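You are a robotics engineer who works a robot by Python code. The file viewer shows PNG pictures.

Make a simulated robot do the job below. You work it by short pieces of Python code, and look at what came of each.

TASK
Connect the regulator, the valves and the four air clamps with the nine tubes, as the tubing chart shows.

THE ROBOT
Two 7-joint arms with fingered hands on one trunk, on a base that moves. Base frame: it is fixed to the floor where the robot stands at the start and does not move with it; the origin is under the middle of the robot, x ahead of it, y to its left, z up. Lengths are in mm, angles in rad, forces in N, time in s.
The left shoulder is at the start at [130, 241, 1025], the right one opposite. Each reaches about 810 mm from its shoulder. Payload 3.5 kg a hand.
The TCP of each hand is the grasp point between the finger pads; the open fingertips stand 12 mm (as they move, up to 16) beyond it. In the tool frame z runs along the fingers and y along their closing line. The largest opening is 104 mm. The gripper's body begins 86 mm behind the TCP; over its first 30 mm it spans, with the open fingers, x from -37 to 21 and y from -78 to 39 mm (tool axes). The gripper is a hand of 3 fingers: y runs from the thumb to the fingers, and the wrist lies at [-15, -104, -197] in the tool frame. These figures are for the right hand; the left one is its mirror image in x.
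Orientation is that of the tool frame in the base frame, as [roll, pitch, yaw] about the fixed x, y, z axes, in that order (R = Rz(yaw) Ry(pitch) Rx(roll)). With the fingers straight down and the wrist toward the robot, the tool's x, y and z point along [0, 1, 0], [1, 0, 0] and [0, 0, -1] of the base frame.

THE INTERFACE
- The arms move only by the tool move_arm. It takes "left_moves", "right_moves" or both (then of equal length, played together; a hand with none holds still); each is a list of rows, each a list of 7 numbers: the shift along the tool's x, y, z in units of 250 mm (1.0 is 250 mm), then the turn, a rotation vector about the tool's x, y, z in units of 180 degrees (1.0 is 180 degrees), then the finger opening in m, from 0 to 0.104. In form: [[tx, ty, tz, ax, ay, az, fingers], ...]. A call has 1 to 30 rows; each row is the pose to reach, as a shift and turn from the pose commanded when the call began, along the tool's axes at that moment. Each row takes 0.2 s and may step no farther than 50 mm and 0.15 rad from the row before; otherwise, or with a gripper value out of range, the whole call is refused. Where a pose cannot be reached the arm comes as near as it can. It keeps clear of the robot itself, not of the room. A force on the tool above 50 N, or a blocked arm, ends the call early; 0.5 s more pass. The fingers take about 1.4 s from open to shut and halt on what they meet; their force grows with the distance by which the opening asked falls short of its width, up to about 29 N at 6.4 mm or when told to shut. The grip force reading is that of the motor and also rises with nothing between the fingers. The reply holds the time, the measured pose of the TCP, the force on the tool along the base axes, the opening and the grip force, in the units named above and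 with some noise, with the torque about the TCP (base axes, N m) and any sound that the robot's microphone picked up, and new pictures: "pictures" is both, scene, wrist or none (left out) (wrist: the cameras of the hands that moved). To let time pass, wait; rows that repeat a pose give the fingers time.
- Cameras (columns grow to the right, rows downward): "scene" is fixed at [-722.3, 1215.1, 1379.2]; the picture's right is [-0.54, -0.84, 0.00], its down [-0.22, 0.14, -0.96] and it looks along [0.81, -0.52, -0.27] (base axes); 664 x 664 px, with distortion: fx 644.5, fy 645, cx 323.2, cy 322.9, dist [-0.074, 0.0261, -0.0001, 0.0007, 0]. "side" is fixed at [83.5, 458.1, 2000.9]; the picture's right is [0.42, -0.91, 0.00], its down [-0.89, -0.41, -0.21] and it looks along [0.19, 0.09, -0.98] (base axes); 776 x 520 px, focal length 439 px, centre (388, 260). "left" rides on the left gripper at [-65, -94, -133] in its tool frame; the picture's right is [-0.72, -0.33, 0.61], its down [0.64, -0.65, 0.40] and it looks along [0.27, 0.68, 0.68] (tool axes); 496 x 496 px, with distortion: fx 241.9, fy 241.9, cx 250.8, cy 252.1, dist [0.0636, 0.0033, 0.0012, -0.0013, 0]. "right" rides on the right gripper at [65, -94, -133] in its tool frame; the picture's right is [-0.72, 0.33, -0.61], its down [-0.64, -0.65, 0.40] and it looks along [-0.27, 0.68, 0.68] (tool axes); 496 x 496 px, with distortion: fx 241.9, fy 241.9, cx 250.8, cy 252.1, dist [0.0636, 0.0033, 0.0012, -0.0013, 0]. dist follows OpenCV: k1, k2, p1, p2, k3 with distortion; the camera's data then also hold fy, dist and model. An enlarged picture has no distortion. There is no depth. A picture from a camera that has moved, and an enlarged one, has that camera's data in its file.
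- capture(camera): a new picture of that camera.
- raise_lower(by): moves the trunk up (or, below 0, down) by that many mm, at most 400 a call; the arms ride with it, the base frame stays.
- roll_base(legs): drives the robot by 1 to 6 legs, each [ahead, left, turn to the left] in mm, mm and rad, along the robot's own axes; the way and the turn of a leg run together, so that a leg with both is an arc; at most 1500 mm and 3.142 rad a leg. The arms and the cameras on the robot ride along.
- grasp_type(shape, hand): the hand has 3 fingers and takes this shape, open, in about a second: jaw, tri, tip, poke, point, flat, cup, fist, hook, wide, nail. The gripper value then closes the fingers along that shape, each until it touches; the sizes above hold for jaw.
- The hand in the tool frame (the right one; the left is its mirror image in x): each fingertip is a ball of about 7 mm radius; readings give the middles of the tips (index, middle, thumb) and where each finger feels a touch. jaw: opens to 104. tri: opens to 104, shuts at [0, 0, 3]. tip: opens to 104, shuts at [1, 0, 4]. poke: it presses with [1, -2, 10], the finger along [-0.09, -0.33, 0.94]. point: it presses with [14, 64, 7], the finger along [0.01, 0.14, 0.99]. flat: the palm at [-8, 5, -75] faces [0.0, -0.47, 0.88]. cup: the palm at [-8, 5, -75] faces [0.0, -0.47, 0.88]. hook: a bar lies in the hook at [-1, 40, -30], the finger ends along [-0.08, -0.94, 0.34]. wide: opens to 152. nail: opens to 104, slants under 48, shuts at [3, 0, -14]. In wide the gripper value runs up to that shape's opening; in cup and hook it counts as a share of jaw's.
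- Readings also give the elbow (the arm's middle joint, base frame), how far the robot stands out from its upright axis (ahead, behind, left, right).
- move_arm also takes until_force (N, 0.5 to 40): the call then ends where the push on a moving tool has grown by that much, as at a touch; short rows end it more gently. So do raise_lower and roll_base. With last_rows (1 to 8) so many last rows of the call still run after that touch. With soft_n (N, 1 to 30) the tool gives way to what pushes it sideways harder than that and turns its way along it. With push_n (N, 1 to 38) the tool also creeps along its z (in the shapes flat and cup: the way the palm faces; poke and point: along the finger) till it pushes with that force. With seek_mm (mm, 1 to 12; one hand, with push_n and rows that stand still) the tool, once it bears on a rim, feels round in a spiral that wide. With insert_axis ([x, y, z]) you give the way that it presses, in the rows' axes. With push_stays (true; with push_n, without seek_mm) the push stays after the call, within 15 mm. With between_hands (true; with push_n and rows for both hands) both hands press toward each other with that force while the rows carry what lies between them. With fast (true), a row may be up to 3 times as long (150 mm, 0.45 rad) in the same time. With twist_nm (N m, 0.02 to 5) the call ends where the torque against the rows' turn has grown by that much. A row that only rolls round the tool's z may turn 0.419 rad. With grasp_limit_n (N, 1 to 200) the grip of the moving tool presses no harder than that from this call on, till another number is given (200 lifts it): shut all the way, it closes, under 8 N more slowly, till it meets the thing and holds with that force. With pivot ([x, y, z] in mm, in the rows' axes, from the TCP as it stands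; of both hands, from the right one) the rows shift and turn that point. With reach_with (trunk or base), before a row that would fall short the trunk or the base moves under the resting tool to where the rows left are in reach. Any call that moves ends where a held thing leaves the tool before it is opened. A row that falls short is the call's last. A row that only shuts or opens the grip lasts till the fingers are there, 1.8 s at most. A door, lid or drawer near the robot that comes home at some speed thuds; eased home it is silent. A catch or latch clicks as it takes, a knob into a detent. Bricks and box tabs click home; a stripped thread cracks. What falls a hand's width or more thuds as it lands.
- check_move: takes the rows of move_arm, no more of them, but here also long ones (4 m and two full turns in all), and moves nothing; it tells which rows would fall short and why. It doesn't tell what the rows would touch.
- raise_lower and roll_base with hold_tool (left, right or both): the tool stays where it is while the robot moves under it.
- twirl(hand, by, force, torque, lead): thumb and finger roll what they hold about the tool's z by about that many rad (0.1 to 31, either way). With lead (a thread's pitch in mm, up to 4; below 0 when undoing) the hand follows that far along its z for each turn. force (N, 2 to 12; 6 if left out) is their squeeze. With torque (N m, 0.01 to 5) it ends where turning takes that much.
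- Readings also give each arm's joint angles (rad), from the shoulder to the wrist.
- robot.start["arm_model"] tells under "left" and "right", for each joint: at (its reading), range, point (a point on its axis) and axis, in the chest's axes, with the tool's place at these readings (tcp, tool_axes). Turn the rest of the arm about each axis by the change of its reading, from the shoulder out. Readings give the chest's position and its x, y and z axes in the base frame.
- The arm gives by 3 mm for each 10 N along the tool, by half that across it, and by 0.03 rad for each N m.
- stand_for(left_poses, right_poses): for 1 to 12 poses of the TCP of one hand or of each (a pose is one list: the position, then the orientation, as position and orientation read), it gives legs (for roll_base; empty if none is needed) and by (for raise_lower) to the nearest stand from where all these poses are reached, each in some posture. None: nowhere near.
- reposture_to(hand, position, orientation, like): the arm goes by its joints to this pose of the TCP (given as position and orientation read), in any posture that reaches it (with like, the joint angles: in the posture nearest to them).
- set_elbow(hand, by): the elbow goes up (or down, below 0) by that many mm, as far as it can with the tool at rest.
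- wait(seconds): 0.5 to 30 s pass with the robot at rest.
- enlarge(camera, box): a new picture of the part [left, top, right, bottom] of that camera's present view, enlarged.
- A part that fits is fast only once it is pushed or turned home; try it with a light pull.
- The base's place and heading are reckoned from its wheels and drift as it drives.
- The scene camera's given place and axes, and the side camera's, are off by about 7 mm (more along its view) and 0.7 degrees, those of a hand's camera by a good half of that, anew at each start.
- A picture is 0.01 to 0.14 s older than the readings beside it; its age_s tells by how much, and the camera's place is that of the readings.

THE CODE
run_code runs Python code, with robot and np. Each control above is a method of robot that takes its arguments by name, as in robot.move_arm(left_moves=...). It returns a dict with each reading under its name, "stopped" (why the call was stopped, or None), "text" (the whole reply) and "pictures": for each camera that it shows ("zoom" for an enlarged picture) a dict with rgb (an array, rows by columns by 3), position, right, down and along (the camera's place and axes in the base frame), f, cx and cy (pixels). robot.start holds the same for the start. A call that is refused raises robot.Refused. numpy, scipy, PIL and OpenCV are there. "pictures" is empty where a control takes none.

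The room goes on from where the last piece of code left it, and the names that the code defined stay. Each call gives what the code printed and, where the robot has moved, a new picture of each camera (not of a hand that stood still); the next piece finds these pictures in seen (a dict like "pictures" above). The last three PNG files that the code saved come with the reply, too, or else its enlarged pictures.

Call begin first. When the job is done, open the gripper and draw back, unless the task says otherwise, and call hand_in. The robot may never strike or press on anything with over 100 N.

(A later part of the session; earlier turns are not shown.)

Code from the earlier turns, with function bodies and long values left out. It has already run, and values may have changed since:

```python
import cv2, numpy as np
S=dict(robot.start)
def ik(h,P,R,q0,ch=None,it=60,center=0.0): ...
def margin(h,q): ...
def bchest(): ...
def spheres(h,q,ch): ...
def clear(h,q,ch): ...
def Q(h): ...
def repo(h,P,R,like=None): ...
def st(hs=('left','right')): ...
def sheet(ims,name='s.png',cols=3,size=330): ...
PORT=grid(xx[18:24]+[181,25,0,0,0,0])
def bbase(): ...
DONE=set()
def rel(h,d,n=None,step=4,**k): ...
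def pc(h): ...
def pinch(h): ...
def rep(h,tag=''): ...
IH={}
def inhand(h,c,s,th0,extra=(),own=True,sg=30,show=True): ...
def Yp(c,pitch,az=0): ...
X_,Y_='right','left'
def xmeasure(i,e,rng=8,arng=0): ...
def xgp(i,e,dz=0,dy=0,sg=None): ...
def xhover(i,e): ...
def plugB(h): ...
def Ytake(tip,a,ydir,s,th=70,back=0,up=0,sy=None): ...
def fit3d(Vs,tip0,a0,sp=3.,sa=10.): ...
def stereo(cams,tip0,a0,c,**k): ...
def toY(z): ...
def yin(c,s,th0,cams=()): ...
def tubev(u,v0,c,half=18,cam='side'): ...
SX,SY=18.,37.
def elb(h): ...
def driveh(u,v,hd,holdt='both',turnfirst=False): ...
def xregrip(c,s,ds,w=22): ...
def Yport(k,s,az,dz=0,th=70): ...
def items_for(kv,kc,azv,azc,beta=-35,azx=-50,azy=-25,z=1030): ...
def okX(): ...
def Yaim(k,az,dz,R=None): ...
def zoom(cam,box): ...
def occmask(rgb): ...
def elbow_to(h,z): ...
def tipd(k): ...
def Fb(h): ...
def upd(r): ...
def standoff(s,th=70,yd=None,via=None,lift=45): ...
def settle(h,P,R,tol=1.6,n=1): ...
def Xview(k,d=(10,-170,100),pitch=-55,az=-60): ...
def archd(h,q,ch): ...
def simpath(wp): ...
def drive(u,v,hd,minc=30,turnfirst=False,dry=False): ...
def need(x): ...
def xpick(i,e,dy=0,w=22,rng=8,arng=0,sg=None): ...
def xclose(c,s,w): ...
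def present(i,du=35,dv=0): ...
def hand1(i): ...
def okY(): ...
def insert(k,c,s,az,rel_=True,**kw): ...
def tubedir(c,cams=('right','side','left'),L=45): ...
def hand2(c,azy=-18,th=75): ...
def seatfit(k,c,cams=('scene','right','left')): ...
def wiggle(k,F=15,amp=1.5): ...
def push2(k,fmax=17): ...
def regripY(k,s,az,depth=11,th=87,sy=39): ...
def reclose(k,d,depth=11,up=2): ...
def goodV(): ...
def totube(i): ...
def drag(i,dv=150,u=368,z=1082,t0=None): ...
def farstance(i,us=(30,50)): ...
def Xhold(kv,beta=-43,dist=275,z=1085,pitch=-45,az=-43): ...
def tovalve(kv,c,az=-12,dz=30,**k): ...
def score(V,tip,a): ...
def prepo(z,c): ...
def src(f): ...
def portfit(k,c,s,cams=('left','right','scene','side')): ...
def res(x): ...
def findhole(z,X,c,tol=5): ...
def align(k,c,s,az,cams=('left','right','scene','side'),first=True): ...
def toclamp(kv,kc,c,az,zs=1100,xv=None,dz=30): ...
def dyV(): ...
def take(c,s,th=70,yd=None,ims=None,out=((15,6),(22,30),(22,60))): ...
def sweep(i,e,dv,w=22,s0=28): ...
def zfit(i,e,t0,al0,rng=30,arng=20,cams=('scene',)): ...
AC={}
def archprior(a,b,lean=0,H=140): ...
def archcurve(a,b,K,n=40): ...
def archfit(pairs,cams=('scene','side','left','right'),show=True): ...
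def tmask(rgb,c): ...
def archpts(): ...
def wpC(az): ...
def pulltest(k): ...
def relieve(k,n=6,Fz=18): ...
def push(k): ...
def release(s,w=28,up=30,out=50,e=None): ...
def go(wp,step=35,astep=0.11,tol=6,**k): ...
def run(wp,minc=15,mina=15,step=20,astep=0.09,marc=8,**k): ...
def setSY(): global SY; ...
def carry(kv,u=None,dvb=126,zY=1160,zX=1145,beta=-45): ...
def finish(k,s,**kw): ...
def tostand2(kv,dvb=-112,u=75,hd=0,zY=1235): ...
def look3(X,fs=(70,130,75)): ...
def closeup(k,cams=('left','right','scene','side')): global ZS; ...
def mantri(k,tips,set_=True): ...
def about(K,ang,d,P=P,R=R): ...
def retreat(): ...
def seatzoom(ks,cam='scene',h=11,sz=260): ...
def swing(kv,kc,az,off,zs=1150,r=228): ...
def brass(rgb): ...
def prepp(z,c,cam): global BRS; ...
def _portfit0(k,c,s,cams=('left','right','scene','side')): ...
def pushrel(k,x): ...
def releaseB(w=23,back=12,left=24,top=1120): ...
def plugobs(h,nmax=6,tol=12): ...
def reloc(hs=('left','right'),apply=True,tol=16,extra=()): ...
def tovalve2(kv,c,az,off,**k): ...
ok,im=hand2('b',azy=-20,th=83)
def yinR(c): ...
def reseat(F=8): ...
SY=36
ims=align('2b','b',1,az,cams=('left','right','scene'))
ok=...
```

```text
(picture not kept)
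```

```python
print(bbase()); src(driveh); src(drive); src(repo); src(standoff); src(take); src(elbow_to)
```

```text
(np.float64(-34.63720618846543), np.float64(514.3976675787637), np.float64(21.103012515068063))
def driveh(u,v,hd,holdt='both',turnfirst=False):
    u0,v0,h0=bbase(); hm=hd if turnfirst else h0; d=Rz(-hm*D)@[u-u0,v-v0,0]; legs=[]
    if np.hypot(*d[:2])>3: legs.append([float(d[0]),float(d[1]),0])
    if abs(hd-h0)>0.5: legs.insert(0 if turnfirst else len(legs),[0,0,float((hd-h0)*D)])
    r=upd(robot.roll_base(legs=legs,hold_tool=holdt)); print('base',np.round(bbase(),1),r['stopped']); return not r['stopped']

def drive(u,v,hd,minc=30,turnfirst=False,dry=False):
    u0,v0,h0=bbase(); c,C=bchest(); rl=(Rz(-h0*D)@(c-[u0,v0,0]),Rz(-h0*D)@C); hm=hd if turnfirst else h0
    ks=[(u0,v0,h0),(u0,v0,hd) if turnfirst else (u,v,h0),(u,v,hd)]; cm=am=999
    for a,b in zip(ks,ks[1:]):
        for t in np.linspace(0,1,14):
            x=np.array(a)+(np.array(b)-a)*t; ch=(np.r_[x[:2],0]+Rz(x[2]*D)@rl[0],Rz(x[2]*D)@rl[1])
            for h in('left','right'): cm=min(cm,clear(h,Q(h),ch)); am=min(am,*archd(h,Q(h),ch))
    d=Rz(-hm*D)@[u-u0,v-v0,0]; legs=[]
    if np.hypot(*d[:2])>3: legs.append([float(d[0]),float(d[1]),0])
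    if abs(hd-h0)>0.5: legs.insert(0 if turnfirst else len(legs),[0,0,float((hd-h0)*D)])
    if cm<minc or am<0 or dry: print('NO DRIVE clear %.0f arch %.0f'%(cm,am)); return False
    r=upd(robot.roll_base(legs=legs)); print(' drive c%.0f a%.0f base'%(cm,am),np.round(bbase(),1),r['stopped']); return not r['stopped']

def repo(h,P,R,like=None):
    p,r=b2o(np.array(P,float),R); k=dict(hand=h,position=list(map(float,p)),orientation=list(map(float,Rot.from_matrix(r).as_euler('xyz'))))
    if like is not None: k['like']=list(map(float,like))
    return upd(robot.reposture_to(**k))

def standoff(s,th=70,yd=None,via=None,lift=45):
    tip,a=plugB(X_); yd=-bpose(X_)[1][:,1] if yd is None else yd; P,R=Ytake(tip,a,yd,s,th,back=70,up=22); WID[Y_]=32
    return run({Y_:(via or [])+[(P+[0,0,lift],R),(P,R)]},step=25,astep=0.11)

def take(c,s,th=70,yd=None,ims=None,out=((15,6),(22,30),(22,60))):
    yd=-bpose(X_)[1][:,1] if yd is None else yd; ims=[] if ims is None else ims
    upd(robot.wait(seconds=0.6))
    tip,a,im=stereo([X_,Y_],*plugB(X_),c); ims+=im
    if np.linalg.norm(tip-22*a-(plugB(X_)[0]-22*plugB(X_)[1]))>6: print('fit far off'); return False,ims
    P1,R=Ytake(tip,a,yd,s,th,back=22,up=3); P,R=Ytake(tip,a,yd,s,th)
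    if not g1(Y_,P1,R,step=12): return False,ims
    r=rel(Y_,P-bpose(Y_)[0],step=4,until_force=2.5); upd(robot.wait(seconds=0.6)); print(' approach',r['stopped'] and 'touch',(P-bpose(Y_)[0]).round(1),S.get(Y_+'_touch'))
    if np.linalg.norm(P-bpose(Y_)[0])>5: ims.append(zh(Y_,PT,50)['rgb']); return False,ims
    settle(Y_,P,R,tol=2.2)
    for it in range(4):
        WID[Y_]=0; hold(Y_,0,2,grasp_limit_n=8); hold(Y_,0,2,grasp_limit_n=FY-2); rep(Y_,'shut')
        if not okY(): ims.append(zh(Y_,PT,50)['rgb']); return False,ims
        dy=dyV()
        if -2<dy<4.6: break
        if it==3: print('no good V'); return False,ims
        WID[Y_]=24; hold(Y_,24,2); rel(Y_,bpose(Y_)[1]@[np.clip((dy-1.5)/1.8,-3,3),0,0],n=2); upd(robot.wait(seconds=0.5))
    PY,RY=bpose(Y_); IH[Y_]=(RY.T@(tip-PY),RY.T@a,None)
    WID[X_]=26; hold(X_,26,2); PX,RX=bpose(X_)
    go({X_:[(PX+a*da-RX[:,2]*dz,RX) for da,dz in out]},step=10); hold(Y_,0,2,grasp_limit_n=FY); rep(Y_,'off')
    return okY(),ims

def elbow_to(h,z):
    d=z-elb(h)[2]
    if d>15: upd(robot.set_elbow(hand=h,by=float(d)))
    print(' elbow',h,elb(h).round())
at 1723 s; pictures: none, as the robot has not moved
```

```python
print(S['text'][:400] if 'text' in S else '')
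print(pinch(Y_), elb(Y_))
for p,pit,az in (([450,661,1225],12,-15),([430,661,1215],15,-12),([450,661,1215],20,-12)):
    print(p,pit,az); simpath({Y_:[Yp(p,pit,az)]})
```

```text
time: 1723.0
left_position: [273.7, 777.7, 1233.6]
left_orientation: [3.141, -0.207, 0.038]
left_contact_force: [-0.4, 0.3, -0.6]
left_ft_torque: [0.0, -0.02, 0.02]
left_width: 30.2
left_grip_force: 0.0
left_shape: tri
left_fingertips: [[-9.2, 23.6, 4.0], [9.0, 22.7, 3.9], [0.5, -25.1, 2.5]]
left_joint angles: [2.025, -0.26, -1.403, 0.148, 2.241, -1.794, -1.634]
left_elbow: [-5.8, 794.3, 1335.8]
r
[ 480.04  656.   1229.53] [ 217.15  755.14 1335.84]
[450, 661, 1225] 12 -15
  sim l m0.02 c355 ch16 e163 arch 301/179; arms 222
[430, 661, 1215] 15 -12
  sim l m0.02 c346 ch16 e292 arch 300/170; arms 223
[450, 661, 1215] 20 -12
  sim l m0.02 c349 ch16 e286 arch 299/173; arms 222
at 1723 s; pictures: none, as the robot has not moved
```

```python
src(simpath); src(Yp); 
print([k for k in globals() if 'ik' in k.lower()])
for j in robot.start['arm_model']['left']['joints'] if 'joints' in robot.start['arm_model']['left'] else []: print(j)
print(bchest())
```

```text
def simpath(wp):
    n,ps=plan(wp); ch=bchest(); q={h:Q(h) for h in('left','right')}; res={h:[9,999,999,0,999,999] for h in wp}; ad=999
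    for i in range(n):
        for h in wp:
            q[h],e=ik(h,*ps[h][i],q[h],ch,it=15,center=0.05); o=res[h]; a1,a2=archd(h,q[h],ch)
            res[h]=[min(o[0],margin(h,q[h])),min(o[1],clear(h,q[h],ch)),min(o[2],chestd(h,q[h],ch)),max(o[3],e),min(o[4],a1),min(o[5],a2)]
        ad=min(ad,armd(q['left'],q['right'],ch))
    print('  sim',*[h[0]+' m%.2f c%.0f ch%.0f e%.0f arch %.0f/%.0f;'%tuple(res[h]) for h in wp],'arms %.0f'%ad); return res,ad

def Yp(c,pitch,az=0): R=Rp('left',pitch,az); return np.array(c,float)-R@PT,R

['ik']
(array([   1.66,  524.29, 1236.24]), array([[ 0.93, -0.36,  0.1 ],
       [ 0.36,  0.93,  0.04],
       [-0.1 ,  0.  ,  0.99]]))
at 1723 s; pictures: none, as the robot has not moved
```

```python
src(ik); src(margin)
ch=bchest(); q0=Q(Y_)
for p,pit,az in (([450,661,1225],12,-15),([430,661,1215],12,-15),([420,661,1215],5,-15),([450,661,1215],5,-12)):
    P,R=Yp(p,pit,az)
    for q4 in (0.6,1.0):
        qs=q0.copy(); qs[3]=q4; qs[1]+=q4*0.4
        q,e=ik(Y_,P,R,qs,ch,it=200,center=0.05); print(p,pit,az,q.round(2),'e%.1f m%.2f'%(e,margin(Y_,q)),'c%.0f'%clear(Y_,q,ch))
```

```text
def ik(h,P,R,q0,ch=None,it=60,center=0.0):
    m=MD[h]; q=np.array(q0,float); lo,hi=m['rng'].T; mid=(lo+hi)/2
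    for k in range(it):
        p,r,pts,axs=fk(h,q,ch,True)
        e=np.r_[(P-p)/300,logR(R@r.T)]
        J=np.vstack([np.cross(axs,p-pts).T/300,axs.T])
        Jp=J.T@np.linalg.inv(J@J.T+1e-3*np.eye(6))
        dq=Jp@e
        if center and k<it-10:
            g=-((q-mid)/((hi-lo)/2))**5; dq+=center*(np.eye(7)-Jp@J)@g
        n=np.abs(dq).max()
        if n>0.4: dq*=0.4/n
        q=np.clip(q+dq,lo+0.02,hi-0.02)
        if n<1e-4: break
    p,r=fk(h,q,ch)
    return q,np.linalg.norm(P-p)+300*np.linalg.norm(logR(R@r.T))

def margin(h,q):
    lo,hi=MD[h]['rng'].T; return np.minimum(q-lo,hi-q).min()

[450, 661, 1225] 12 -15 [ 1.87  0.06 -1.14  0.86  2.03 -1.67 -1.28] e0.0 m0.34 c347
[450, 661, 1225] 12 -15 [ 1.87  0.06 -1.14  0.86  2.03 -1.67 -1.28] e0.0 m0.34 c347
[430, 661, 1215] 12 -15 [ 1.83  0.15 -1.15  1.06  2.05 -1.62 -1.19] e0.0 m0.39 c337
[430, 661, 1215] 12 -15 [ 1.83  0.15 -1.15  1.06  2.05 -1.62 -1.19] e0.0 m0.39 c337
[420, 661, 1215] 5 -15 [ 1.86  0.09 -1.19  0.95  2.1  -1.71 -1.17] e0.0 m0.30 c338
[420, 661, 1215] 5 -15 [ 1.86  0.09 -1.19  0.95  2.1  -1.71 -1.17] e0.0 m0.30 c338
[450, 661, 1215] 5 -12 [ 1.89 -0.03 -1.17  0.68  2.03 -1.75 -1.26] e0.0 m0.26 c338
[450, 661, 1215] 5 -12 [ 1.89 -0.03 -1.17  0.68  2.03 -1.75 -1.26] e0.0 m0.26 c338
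at 1723 s; pictures: none, as the robot has not moved
```

```python
P,R=Yp([440,661,1222],12,-15); qs=Q(Y_).copy(); qs[3]=1.0; qs[1]+=0.4
q,e=ik(Y_,P,R,qs,bchest(),it=200,center=0.05); r=repo(Y_,P,R,like=q); print(r['stopped']); st()
need(Q(Y_)[3]>0.6)
need(driveh(50,561,-2)); reloc(); need(okX()); st()
```

```text
None
left [ 440.8  660.6 1225.3] F [-1.1, -0.4, -0.6] w 30.2 g 0.1 q [ 1.9   0.11 -1.24  0.95  2.13 -1.6  -1.26] m0.41 c343
right [ 570.4  480.4 1118.6] F [0.5, 0.5, -0.5] w 7.3 g 28.9 q [ 1.33  0.9  -0.93  1.25  2.04 -1.27  0.04] m0.74 c165
base [ 57.1 559.3  -2.7] None
reloc {'left': ['3b', '3r', '4b', '4r', 'Br', 'Cb'], 'right': ['4r', '4b', '3r', '3b', '2r', '2b']} [-0.5 -3.6 -0. ] yaw mrad -9.4 res [0.5 0.1 0.3 0.1 0.1 0.4 0.7 1.6 0.7 0.5 9.4 0.3]
left [ 442.8  655.5 1226.6] F [0.2, 0.6, 0.3] w 30.2 g 0.1 q [ 1.9   0.84 -1.19  1.94  2.14 -1.36 -0.63] m0.57 c334
right [ 569.1  469.4 1118.6] F [0.1, -0.7, 0.5] w 7.2 g 28.8 q [ 1.41  0.51 -1.03  1.22  2.01 -1.32  0.03] m0.69 c170
at 1731 s; pictures: scene, right, left, side, blank.png
```

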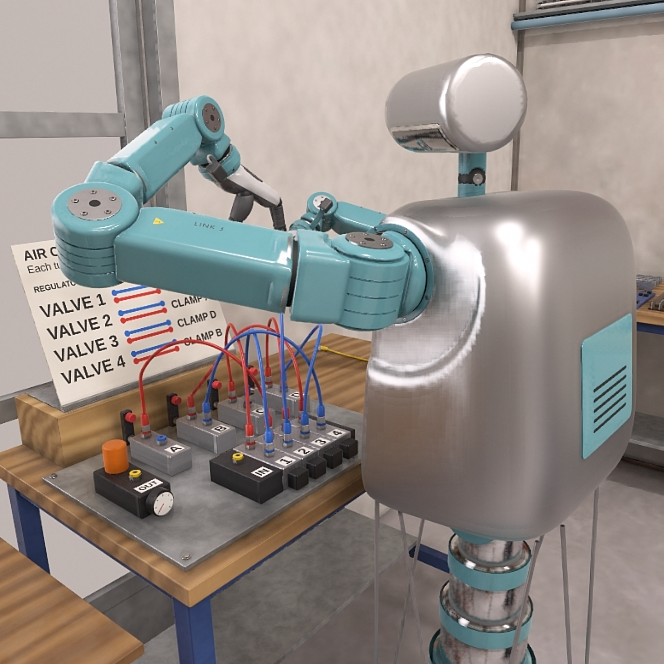

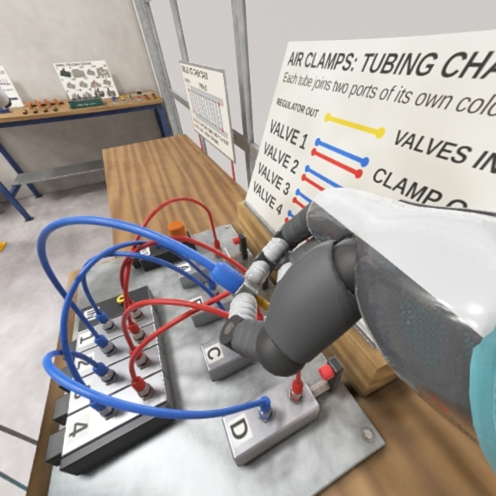

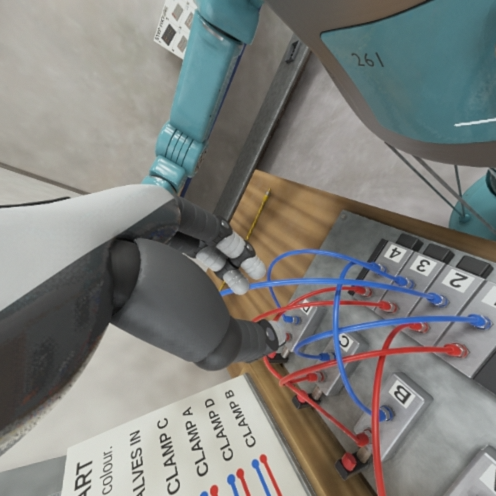

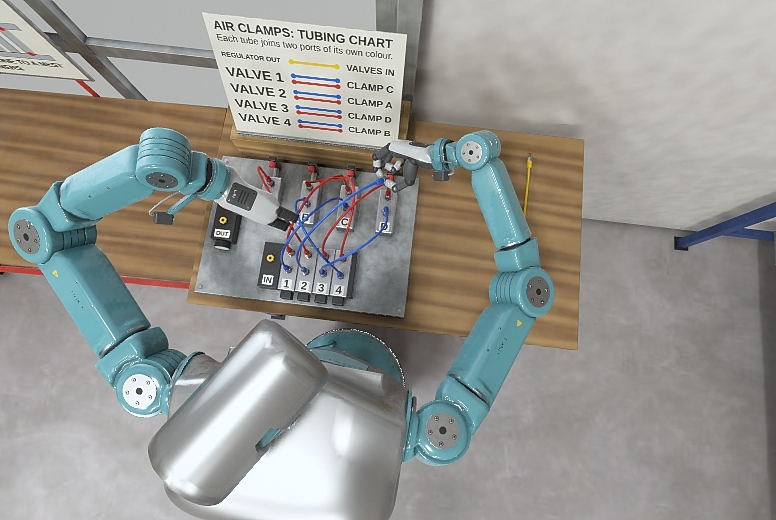

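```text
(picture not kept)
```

```python
print(SX, SY, IH[X_])
d=tubedir('b'); ims=inhand(X_,'b',-1,0,sg=SX); print(plugB(X_)); sheet(ims)
print(np.linalg.norm((plugB(X_)[0]-47*plugB(X_)[1]-PORT['2b'])[:2]))
```

```text
18.0 36 (array([-16.46,   0.45, -10.94]), array([-1.  ,  0.01, -0.01]), array([18.91,  4.13,  0.18, -0.82,  0.82]))
 tube leaves az 138 el 24 (score 2.0 of 3); kink 20 toward az 141
 inhand right s 18.9 out 4.7 y -0.0 th -6.2 be 0.6 score [474]
(array([ 583.99,  455.28, 1115.43]), array([ 0.57, -0.54, -0.62]))
233.57155464544692
at 1731 s; pictures: blank.png, s.png
```

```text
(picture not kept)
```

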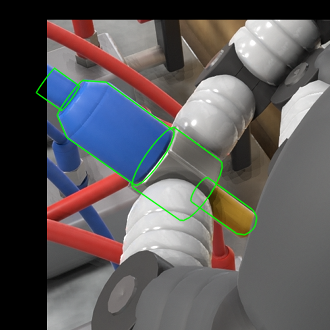

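```python
SY=38.
ok,ims=hand2('b',azy=-22,th=83); print(ok); 
if ok: ims+=yinR('b')
sheet(ims); st(); print(dyV(), goodV())
```

```text
sim l m0.59 c255 ch140 e0 arch 186/132; arms 100
 stereo shift [-1.6 -1.5  2.5] turn 2.0 a [ 0.58 -0.51 -0.64] score [458, 235]
 approach None [-1.  -0.3  1.4] None
shut t 1739.8 pinch [ 562.1  474.  1140.5] F [1.3, 0.9, 0.0] w 3.5 g 8.0 [-9.3, 9.7, 4.6] [9.4, 8.5, 4.3] [0.0, -10.9, 3.5] T [[-6.1, 5.3, 3.1], [4.3, 6.0, 8.9], [0.1, -5.9, 2.8]]
off t 1743.0 pinch [ 562.2  474.  1140.5] F [-0.6, -0.2, -0.3] w 1.9 g 9.8 [-10.1, 9.4, 4.9] [8.3, 9.3, 5.2] [-0.1, -9.4, 2.9] T [[-6.7, 6.4, 4.4], [4.5, 5.9, 7.4], [-0.6, -4.0, 2.9]]
  sim r m0.54 c155 ch136 e0 arch 271/115; arms 81
True
 inhand left s 37.0 out 1.6 y -0.2 th 86.0 be -2.6 score [207]
left [ 560.7  476.6 1143.3] F [0.4, 0.4, 0.1] w 2.4 g 9.5 q [ 1.54  0.47 -1.23  1.67  1.79 -0.82 -1.21] m0.84 c236
right [ 579.7  396.5 1112.9] F [0.3, -0.3, 0.4] w 25.8 g 0.1 q [ 1.41  0.57 -0.97  1.07  2.04 -1.47 -0.13] m0.54 c168
-0.09999999999999964 True
at 1744 s; pictures: scene, right, left, side, blank.png, s.png
```

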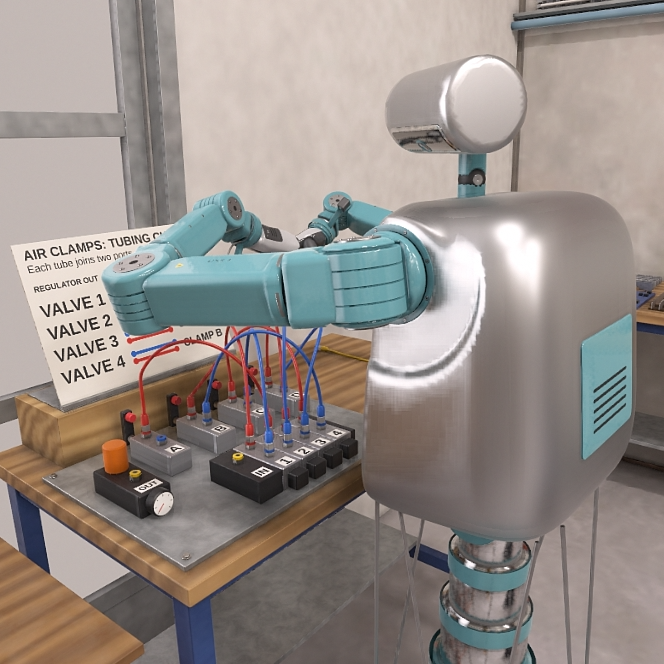

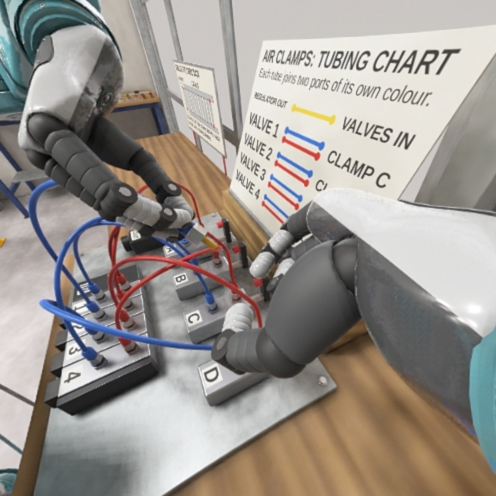

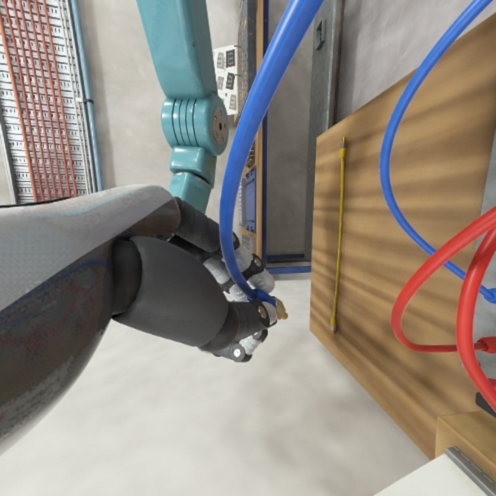

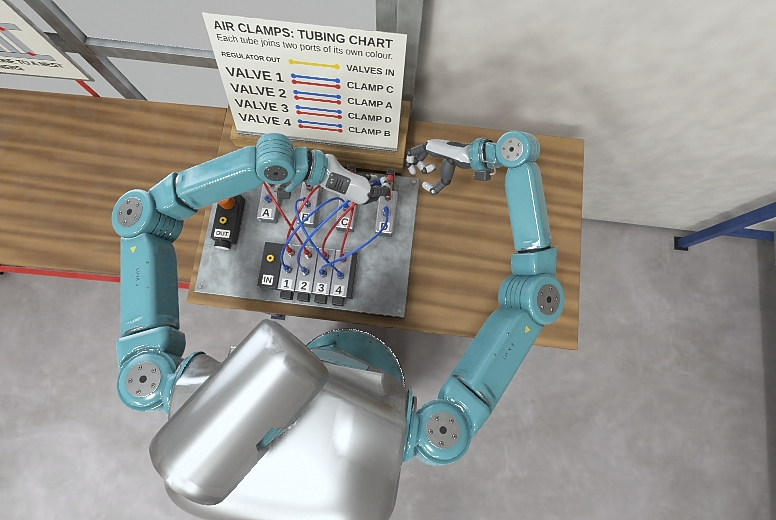

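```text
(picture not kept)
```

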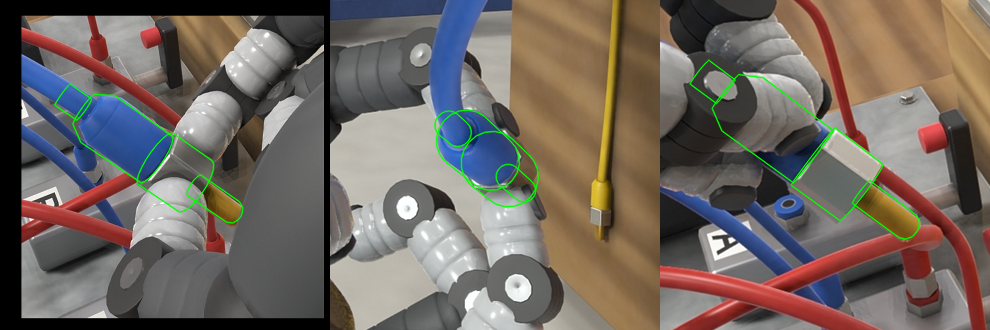

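```python
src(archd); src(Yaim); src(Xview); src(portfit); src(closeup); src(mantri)
print(AC.keys() if hasattr(AC,'keys') else type(AC))
for az in (10,24,35):
    wps=swing('2b','Ab',az,[-4,22,165]); print(az); simpath({Y_:wps}); 
    P,R=Yaim('Ab',az,14); simpath({Y_:wps+[(P+[0,15,60],R),(P,R)]})
```

```text
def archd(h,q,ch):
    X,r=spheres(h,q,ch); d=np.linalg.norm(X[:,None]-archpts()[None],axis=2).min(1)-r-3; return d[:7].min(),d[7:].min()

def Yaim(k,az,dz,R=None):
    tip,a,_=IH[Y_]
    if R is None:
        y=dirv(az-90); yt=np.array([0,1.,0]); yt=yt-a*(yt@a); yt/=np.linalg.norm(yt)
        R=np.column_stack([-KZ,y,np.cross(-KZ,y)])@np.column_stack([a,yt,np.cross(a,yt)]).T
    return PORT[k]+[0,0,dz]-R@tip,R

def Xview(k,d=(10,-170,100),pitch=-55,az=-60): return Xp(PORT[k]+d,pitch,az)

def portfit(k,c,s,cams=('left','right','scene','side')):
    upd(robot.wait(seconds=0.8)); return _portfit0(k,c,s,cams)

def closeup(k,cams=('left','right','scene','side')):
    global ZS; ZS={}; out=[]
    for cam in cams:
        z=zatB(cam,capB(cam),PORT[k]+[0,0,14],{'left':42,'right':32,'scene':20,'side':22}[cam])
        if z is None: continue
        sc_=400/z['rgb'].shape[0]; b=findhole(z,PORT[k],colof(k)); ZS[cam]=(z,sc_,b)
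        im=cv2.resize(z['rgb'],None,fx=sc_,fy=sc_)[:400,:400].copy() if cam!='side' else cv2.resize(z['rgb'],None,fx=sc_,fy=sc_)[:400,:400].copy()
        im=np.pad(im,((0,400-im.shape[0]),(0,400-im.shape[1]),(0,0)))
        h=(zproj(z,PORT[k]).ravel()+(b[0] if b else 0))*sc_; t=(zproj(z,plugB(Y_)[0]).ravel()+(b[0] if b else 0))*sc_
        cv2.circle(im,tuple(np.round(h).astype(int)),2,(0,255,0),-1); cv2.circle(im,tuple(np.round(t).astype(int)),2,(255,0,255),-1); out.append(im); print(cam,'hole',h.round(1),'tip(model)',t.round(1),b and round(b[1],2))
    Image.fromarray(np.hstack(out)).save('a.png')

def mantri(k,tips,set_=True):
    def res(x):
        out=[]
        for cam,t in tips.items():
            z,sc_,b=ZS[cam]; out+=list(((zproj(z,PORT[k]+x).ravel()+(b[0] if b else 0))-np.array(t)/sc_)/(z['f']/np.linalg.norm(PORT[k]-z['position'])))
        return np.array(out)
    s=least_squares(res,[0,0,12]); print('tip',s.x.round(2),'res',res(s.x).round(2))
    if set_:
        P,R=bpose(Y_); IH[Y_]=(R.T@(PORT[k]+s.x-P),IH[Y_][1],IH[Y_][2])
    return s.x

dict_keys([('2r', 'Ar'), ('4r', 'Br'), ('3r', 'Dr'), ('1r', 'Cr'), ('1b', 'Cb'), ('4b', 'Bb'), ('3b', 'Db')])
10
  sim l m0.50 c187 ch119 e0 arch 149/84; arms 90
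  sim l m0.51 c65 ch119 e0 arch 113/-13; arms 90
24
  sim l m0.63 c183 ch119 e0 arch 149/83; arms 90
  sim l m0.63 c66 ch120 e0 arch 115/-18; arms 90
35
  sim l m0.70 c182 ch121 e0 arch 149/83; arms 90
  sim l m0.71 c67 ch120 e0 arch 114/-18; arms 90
at 1744 s; pictures: none, as the robot has not moved
```

```python
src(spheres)
ch=bchest()
for az in range(-40,80,10):
    P,R=Yaim('Ab',az,0); q,e=ik(Y_,P,R,Q(Y_),ch,it=200,center=0.05); X,r=spheres(Y_,q,ch); d=np.linalg.norm(X[:,None]-archpts()[None],axis=2).min(1)-r-3
    print(az,'m%.2f e%.1f'%(margin(Y_,q),e),'c%.0f'%clear(Y_,q,ch),d[7:].round())
```

```text
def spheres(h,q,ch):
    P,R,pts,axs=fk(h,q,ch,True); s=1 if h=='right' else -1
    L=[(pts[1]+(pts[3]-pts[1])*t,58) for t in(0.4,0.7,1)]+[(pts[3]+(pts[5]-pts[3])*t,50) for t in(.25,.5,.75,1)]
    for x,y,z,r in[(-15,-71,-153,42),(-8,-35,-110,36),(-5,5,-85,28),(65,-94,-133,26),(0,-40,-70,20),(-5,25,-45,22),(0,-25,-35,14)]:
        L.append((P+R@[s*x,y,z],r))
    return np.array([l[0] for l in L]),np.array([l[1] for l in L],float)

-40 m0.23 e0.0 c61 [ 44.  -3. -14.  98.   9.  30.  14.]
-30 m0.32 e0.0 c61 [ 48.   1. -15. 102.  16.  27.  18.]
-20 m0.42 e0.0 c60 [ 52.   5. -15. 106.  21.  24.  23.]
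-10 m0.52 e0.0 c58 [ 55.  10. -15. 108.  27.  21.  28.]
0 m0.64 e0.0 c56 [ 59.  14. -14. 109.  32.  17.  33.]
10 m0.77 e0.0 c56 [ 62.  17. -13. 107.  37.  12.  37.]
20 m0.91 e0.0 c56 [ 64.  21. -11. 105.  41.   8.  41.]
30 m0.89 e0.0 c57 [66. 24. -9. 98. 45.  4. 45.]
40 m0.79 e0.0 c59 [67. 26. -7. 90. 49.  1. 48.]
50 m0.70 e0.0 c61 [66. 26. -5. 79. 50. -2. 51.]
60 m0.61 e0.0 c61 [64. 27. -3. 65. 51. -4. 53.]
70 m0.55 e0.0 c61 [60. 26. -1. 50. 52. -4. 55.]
at 1744 s; pictures: none, as the robot has not moved
```

```python
az=32
wps=swing('2b','Ab',az,[-10,22,165]); need(run({Y_:wps},mina=0,step=15)); rep(Y_,'over'); print(okY(), dyV()); print(tipd('Ab'))
```

```text
sim l m0.68 c182 ch120 e0 arch 149/83; arms 90
over t 1750.1 pinch [ 566.6  798.7 1133.4] F [0.2, 0.6, -0.7] w 2.5 g 9.6 [-9.7, 9.6, 4.7] [8.1, 9.4, 4.0] [-0.8, -10.7, 3.1] T [[-6.5, 6.1, 3.8], [4.3, 6.2, 8.2], [-0.9, -4.9, 2.8]]
True -0.1999999999999993
[ -8.46  21.8  194.42]
at 1750 s; pictures: scene, left, side
```

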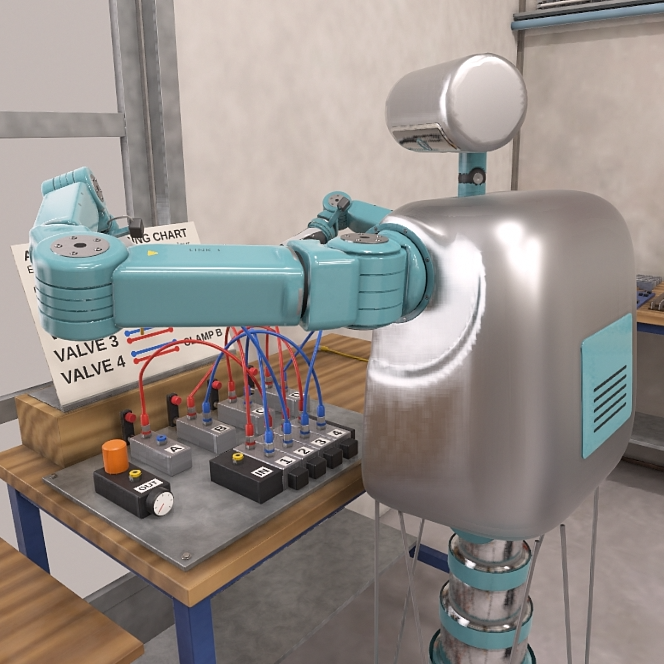

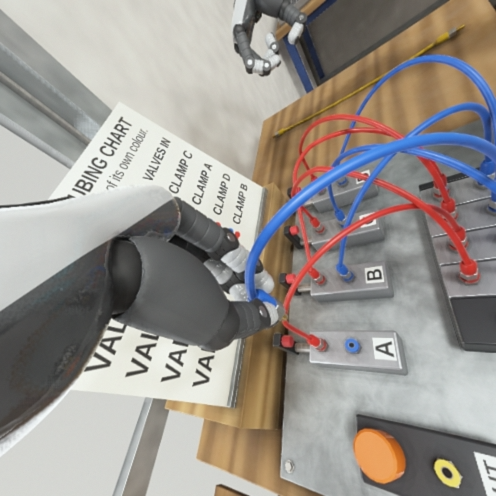

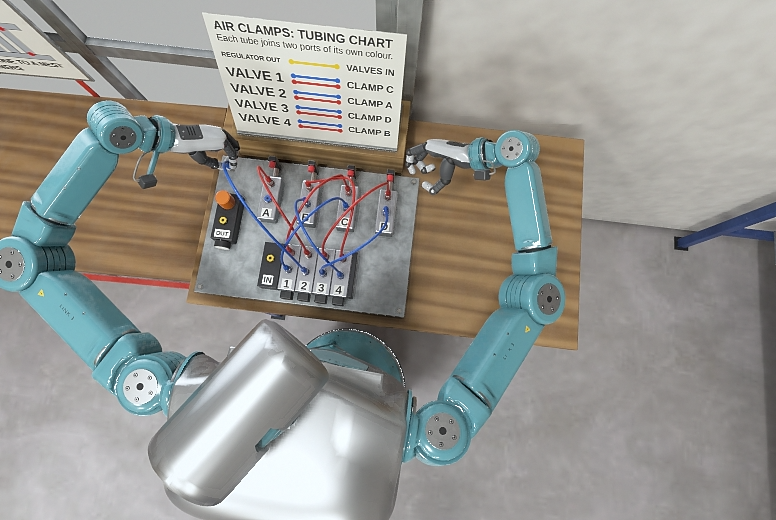

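```python
P,R=Yaim('Ab',az,30)
ok=run({Y_:[(P+[-10,20,60],R),(P+[-8,14,15],R),(P+[0,0,0],R)]},mina=0,step=10,marc=-99,until_force=4); rep(Y_,'down'); print(ok,okY(),dyV(),tipd('Ab'))
elbow_to(Y_,1260); print(tipd('Ab'))
```

```text
sim l m0.79 c78 ch192 e0 arch 124/-7; arms 351
down t 1757.3 pinch [574.7 776.  966.4] F [0.1, -1.1, -0.5] w 1.9 g 9.9 [-8.8, 9.8, 5.1] [8.8, 7.3, 3.9] [-0.2, -10.7, 2.9] T [[-5.9, 5.4, 3.9], [5.6, 5.1, 6.1], [0.5, -5.1, 3.5]]
True True -2.500000000000001 [-0.37 -0.88 27.42]
 elbow left [ 315. 1029. 1254.]
[-0.45  0.64 28.31]
at 1759 s; pictures: scene, left, side
```

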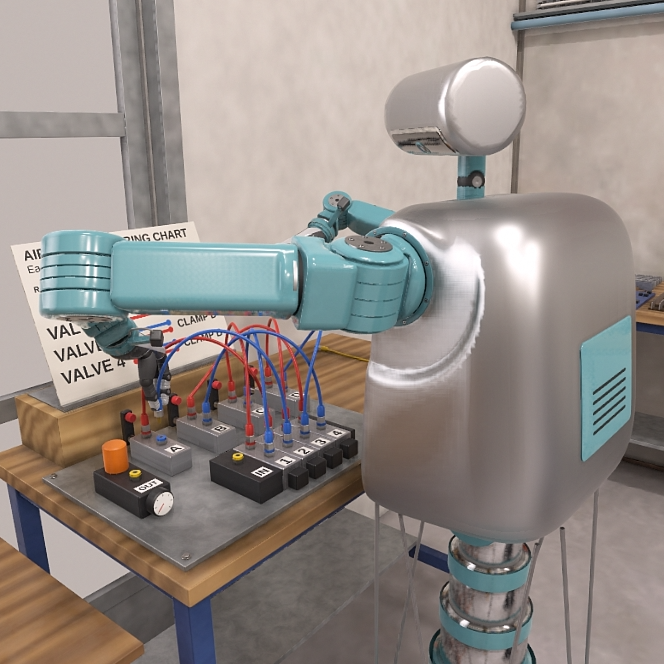

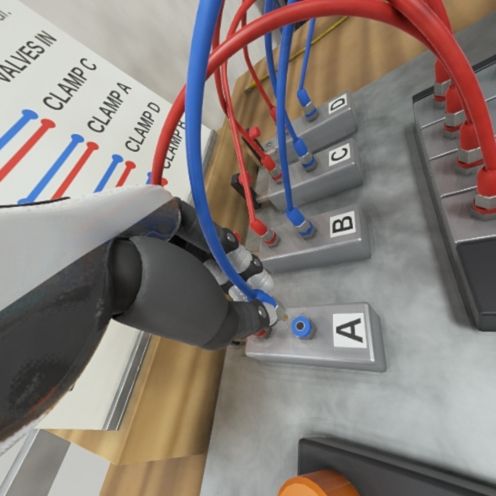

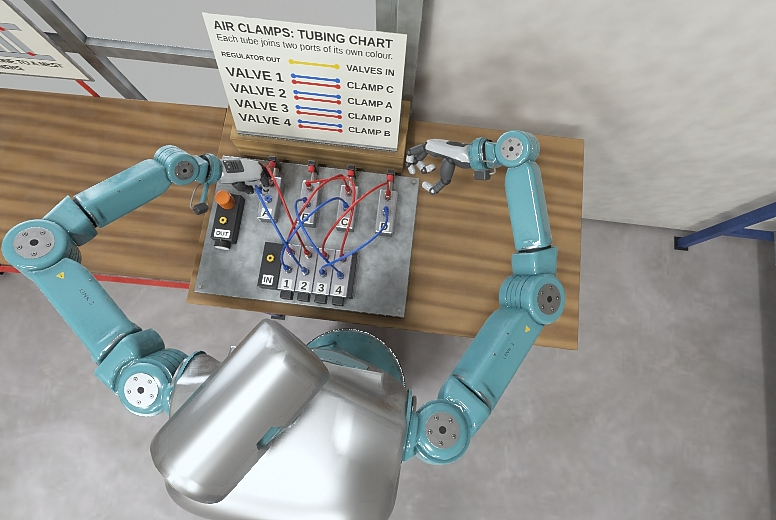

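```python
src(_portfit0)
ims=portfit('Ab','b',-1,('left','right','scene','side')); sheet(ims); rep(Y_,'fit'); closeup('Ab')
```

```text
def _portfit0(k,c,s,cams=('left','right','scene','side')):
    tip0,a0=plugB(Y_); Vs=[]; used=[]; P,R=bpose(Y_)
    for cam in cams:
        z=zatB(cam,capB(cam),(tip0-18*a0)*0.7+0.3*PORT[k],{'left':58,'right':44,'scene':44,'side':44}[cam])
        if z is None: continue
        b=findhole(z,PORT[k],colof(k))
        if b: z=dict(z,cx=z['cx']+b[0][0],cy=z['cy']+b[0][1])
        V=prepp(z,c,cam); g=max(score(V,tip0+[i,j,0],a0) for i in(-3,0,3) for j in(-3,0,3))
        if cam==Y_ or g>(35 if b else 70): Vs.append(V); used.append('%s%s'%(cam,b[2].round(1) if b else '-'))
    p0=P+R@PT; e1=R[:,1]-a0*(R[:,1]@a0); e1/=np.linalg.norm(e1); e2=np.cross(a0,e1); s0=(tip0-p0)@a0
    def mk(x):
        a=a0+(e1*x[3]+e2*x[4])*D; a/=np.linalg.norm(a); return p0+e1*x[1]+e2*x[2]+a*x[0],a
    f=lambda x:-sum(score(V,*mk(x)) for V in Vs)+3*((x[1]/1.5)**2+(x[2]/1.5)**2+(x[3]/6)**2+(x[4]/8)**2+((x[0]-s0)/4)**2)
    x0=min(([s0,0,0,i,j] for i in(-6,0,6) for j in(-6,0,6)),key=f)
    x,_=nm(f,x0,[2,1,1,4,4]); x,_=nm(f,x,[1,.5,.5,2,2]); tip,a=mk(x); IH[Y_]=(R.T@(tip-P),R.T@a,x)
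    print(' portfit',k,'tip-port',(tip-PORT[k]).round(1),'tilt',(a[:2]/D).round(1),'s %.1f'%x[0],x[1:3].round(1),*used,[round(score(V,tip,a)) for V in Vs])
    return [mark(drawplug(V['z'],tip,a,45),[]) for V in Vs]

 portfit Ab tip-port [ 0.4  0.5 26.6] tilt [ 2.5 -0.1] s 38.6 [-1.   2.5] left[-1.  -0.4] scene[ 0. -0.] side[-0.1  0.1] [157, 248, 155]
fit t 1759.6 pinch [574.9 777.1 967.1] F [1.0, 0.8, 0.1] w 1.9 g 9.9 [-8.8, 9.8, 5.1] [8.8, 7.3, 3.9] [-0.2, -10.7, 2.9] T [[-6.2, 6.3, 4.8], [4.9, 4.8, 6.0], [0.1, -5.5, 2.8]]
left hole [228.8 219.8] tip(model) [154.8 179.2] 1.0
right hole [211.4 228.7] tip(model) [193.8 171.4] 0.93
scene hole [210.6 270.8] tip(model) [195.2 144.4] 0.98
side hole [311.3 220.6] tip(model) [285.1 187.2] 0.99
at 1760 s; pictures: scene, side, s.png, blank.png, a.png
```

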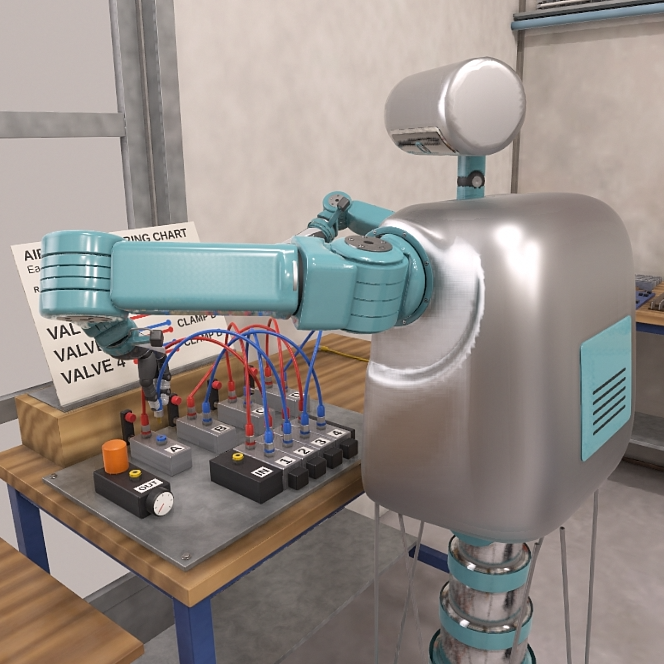

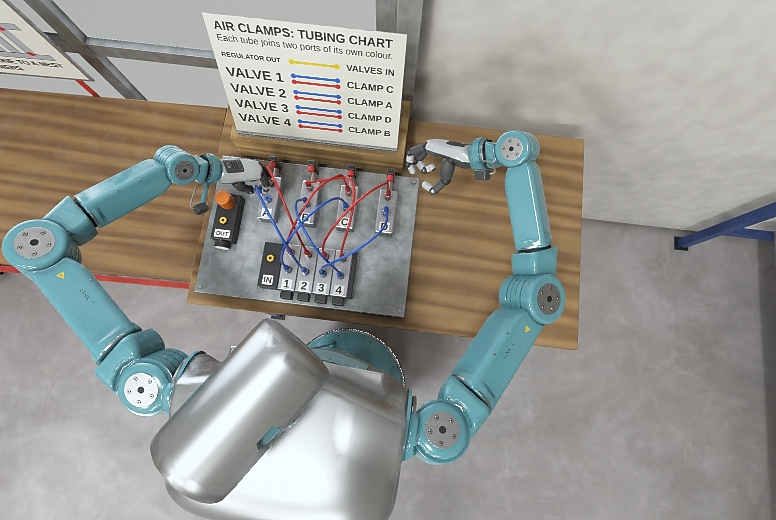

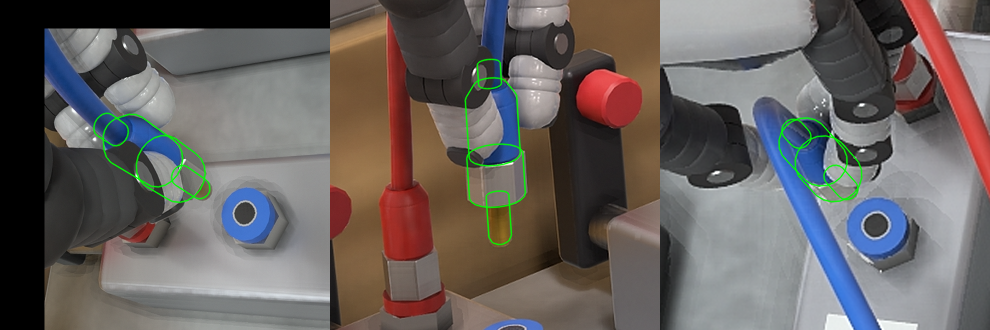

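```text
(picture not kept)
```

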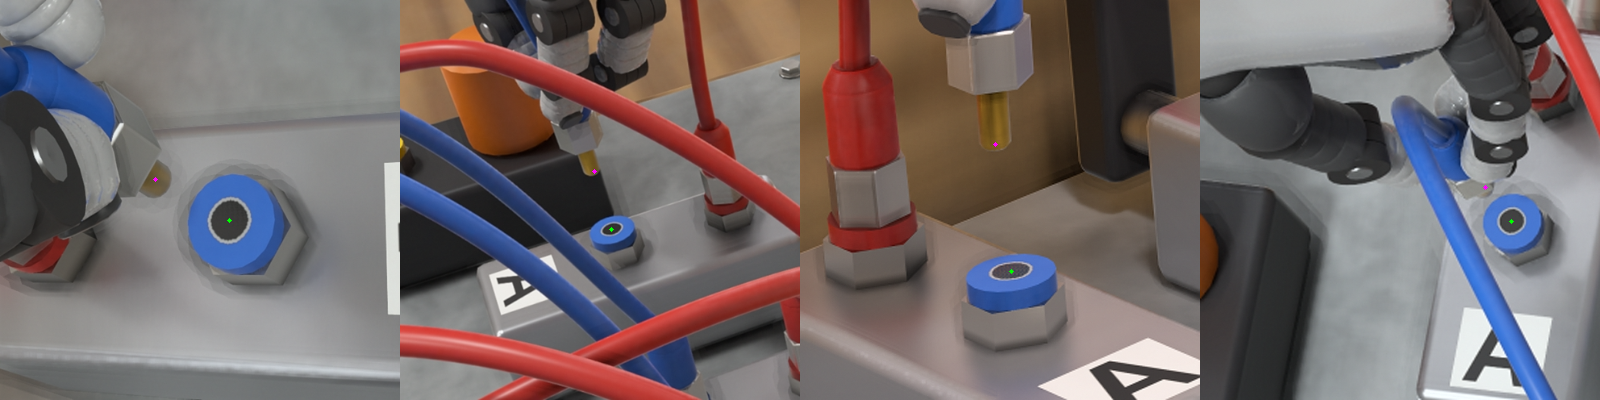

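```python
d=tipd('Ab'); rel(Y_,[-d[0],-d[1],13-d[2]],step=3)
ims=align('Ab','b',-1,az,cams=('left','right','scene','side'),first=False); rep(Y_,'fit'); print(dyV()); closeup('Ab')
```

```text
portfit Ab tip-port [-1.2  1.  14.7] tilt [2.6 0.3] s 36.9 [-0.9  2.3] left[-0.8 -0.2] right[ 0.6 -0.1] scene[-0.1 -0.1] side[0.  0.2] [140, 36, 237, 154]
 portfit Ab tip-port [ 0.   1.3 14.1] tilt [2.4 0.2] s 37.1 [-1.4  1.9] left[-0.4 -0.8] scene[-0.  -0.1] side[0.  0.1] [130, 226, 163]
 portfit Ab tip-port [ 0.2 -0.6 13.7] tilt [2.9 0. ] s 38.1 [-0.8  1.5] left[-0.6 -0.7] right[ 0.6 -0.1] scene[-0.1 -0.1] side[-0.   0.1] [126, 37, 235, 157]
fit t 1764.1 pinch [573.5 775.6 953.8] F [0.2, -0.1, -0.4] w 1.9 g 9.5 [-8.8, 9.8, 5.1] [8.8, 7.3, 3.9] [-0.2, -10.7, 2.9] T [[-5.8, 6.6, 4.8], [5.2, 4.5, 6.2], [0.1, -4.9, 3.0]]
-2.500000000000001
left hole [238.7 223.6] tip(model) [199.3 197.1] 0.97
right hole [211.3 228.7] tip(model) [202.8 200.9] 0.93
scene hole [210.7 270.8] tip(model) [206.4 204.5] 0.96
side hole [311.6 221.1] tip(model) [301.1 204.4] 0.82
at 1764 s; pictures: scene, left, side, blank.png, a.png
```

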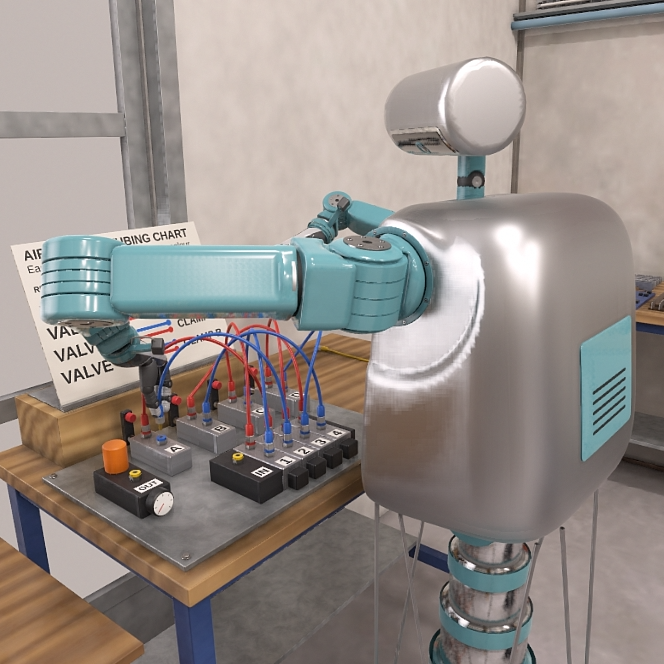

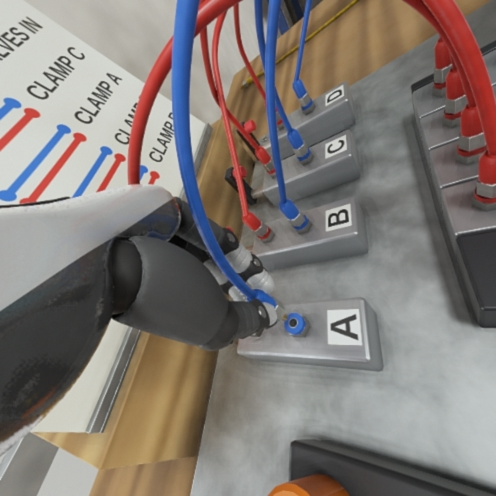

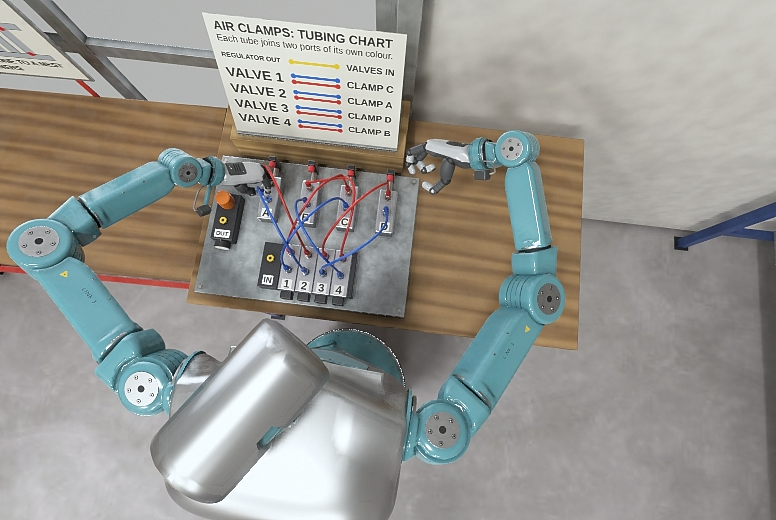

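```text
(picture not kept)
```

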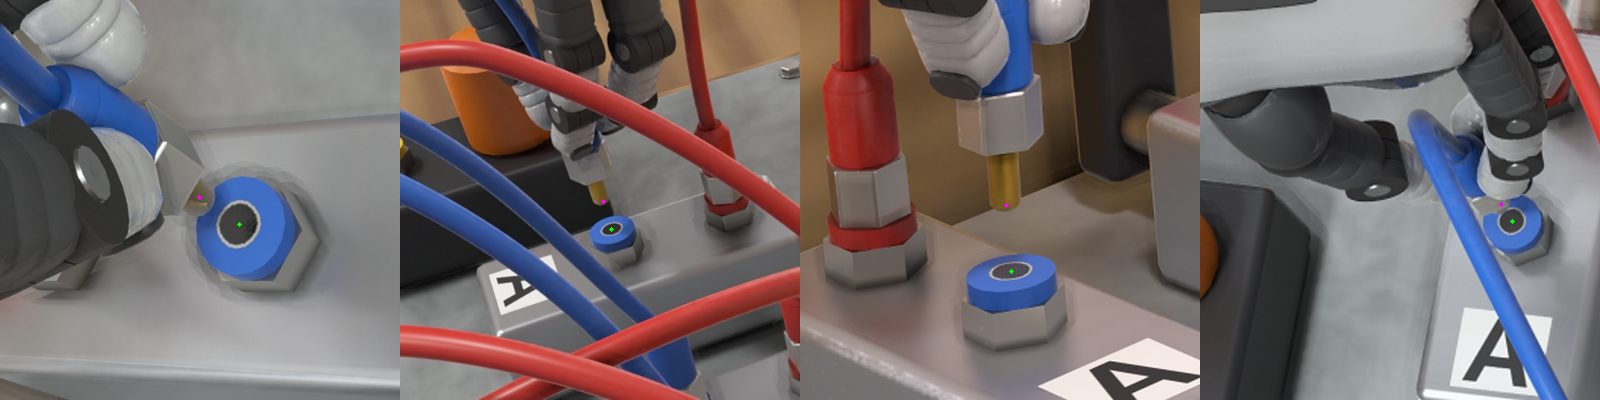

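```python
x=mantri('Ab',{'left':(200,200),'right':(200,201),'scene':(205,206)})
ok=pushrel('Ab',x); print(ok); rep(Y_,'pushed')
if ok:
    okp=pulltest('Ab'); print(okp)
    if okp: DONE.add('Ab'); reseat()
rep(Y_,'end'); seatzoom(['Ab','Ar'])
```

```text
tip [-0.38  0.01 13.79] res [ 0.34  0.06  0.3  -0.3   0.14 -0.05]
 entry None [-0.8  1.1 -5.2] [ 0.1 -0.3  1.7]
 push depth/N -7/4 -8/4 -8/6 -9/9 -10/12 -11/16 -11/17 [ 0.   3.  17.2] [0.0, -0.01, -0.01]
   [  2.1   0.8 -11.4] [-0.1  2.4 17.4] [-0.03, -0.04, 0.02] True
   [  1.1   1.1 -12.3] [-0.6 -0.  14.8] [-0.01, -0.04, -0.01] True
  HEARD snap
   [  0.7   2.6 -17.7] [1.7 0.8 9.7] [-0.06, -0.05, -0.01] True
True
pushed t 1774.1 pinch [575.2 777.7 923.1] F [1.4, 1.3, 9.7] w 1.3 g 14.1 [-9.8, 9.8, 4.6] [9.2, 8.3, 4.3] [0.3, -8.3, 3.2] T [[-5.6, 6.5, 4.0], [4.8, 5.2, 7.5], [-0.4, -4.5, 2.8]]
 pull -2.4 N (peak -3.0), tip depth -15.2
True
 reseat 11 N
end t 1779.4 pinch [574.9 778.4 925.6] F [1.4, 0.9, 2.0] w 0.6 g 14.4 [-9.8, 9.8, 4.6] [9.2, 7.8, 5.4] [0.3, -7.9, 2.9] T [[-5.9, 7.7, 3.9], [4.7, 6.5, 9.1], [-1.1, -2.4, 3.1]]
at 1779 s; pictures: scene, left, side, blank.png, a.png
```

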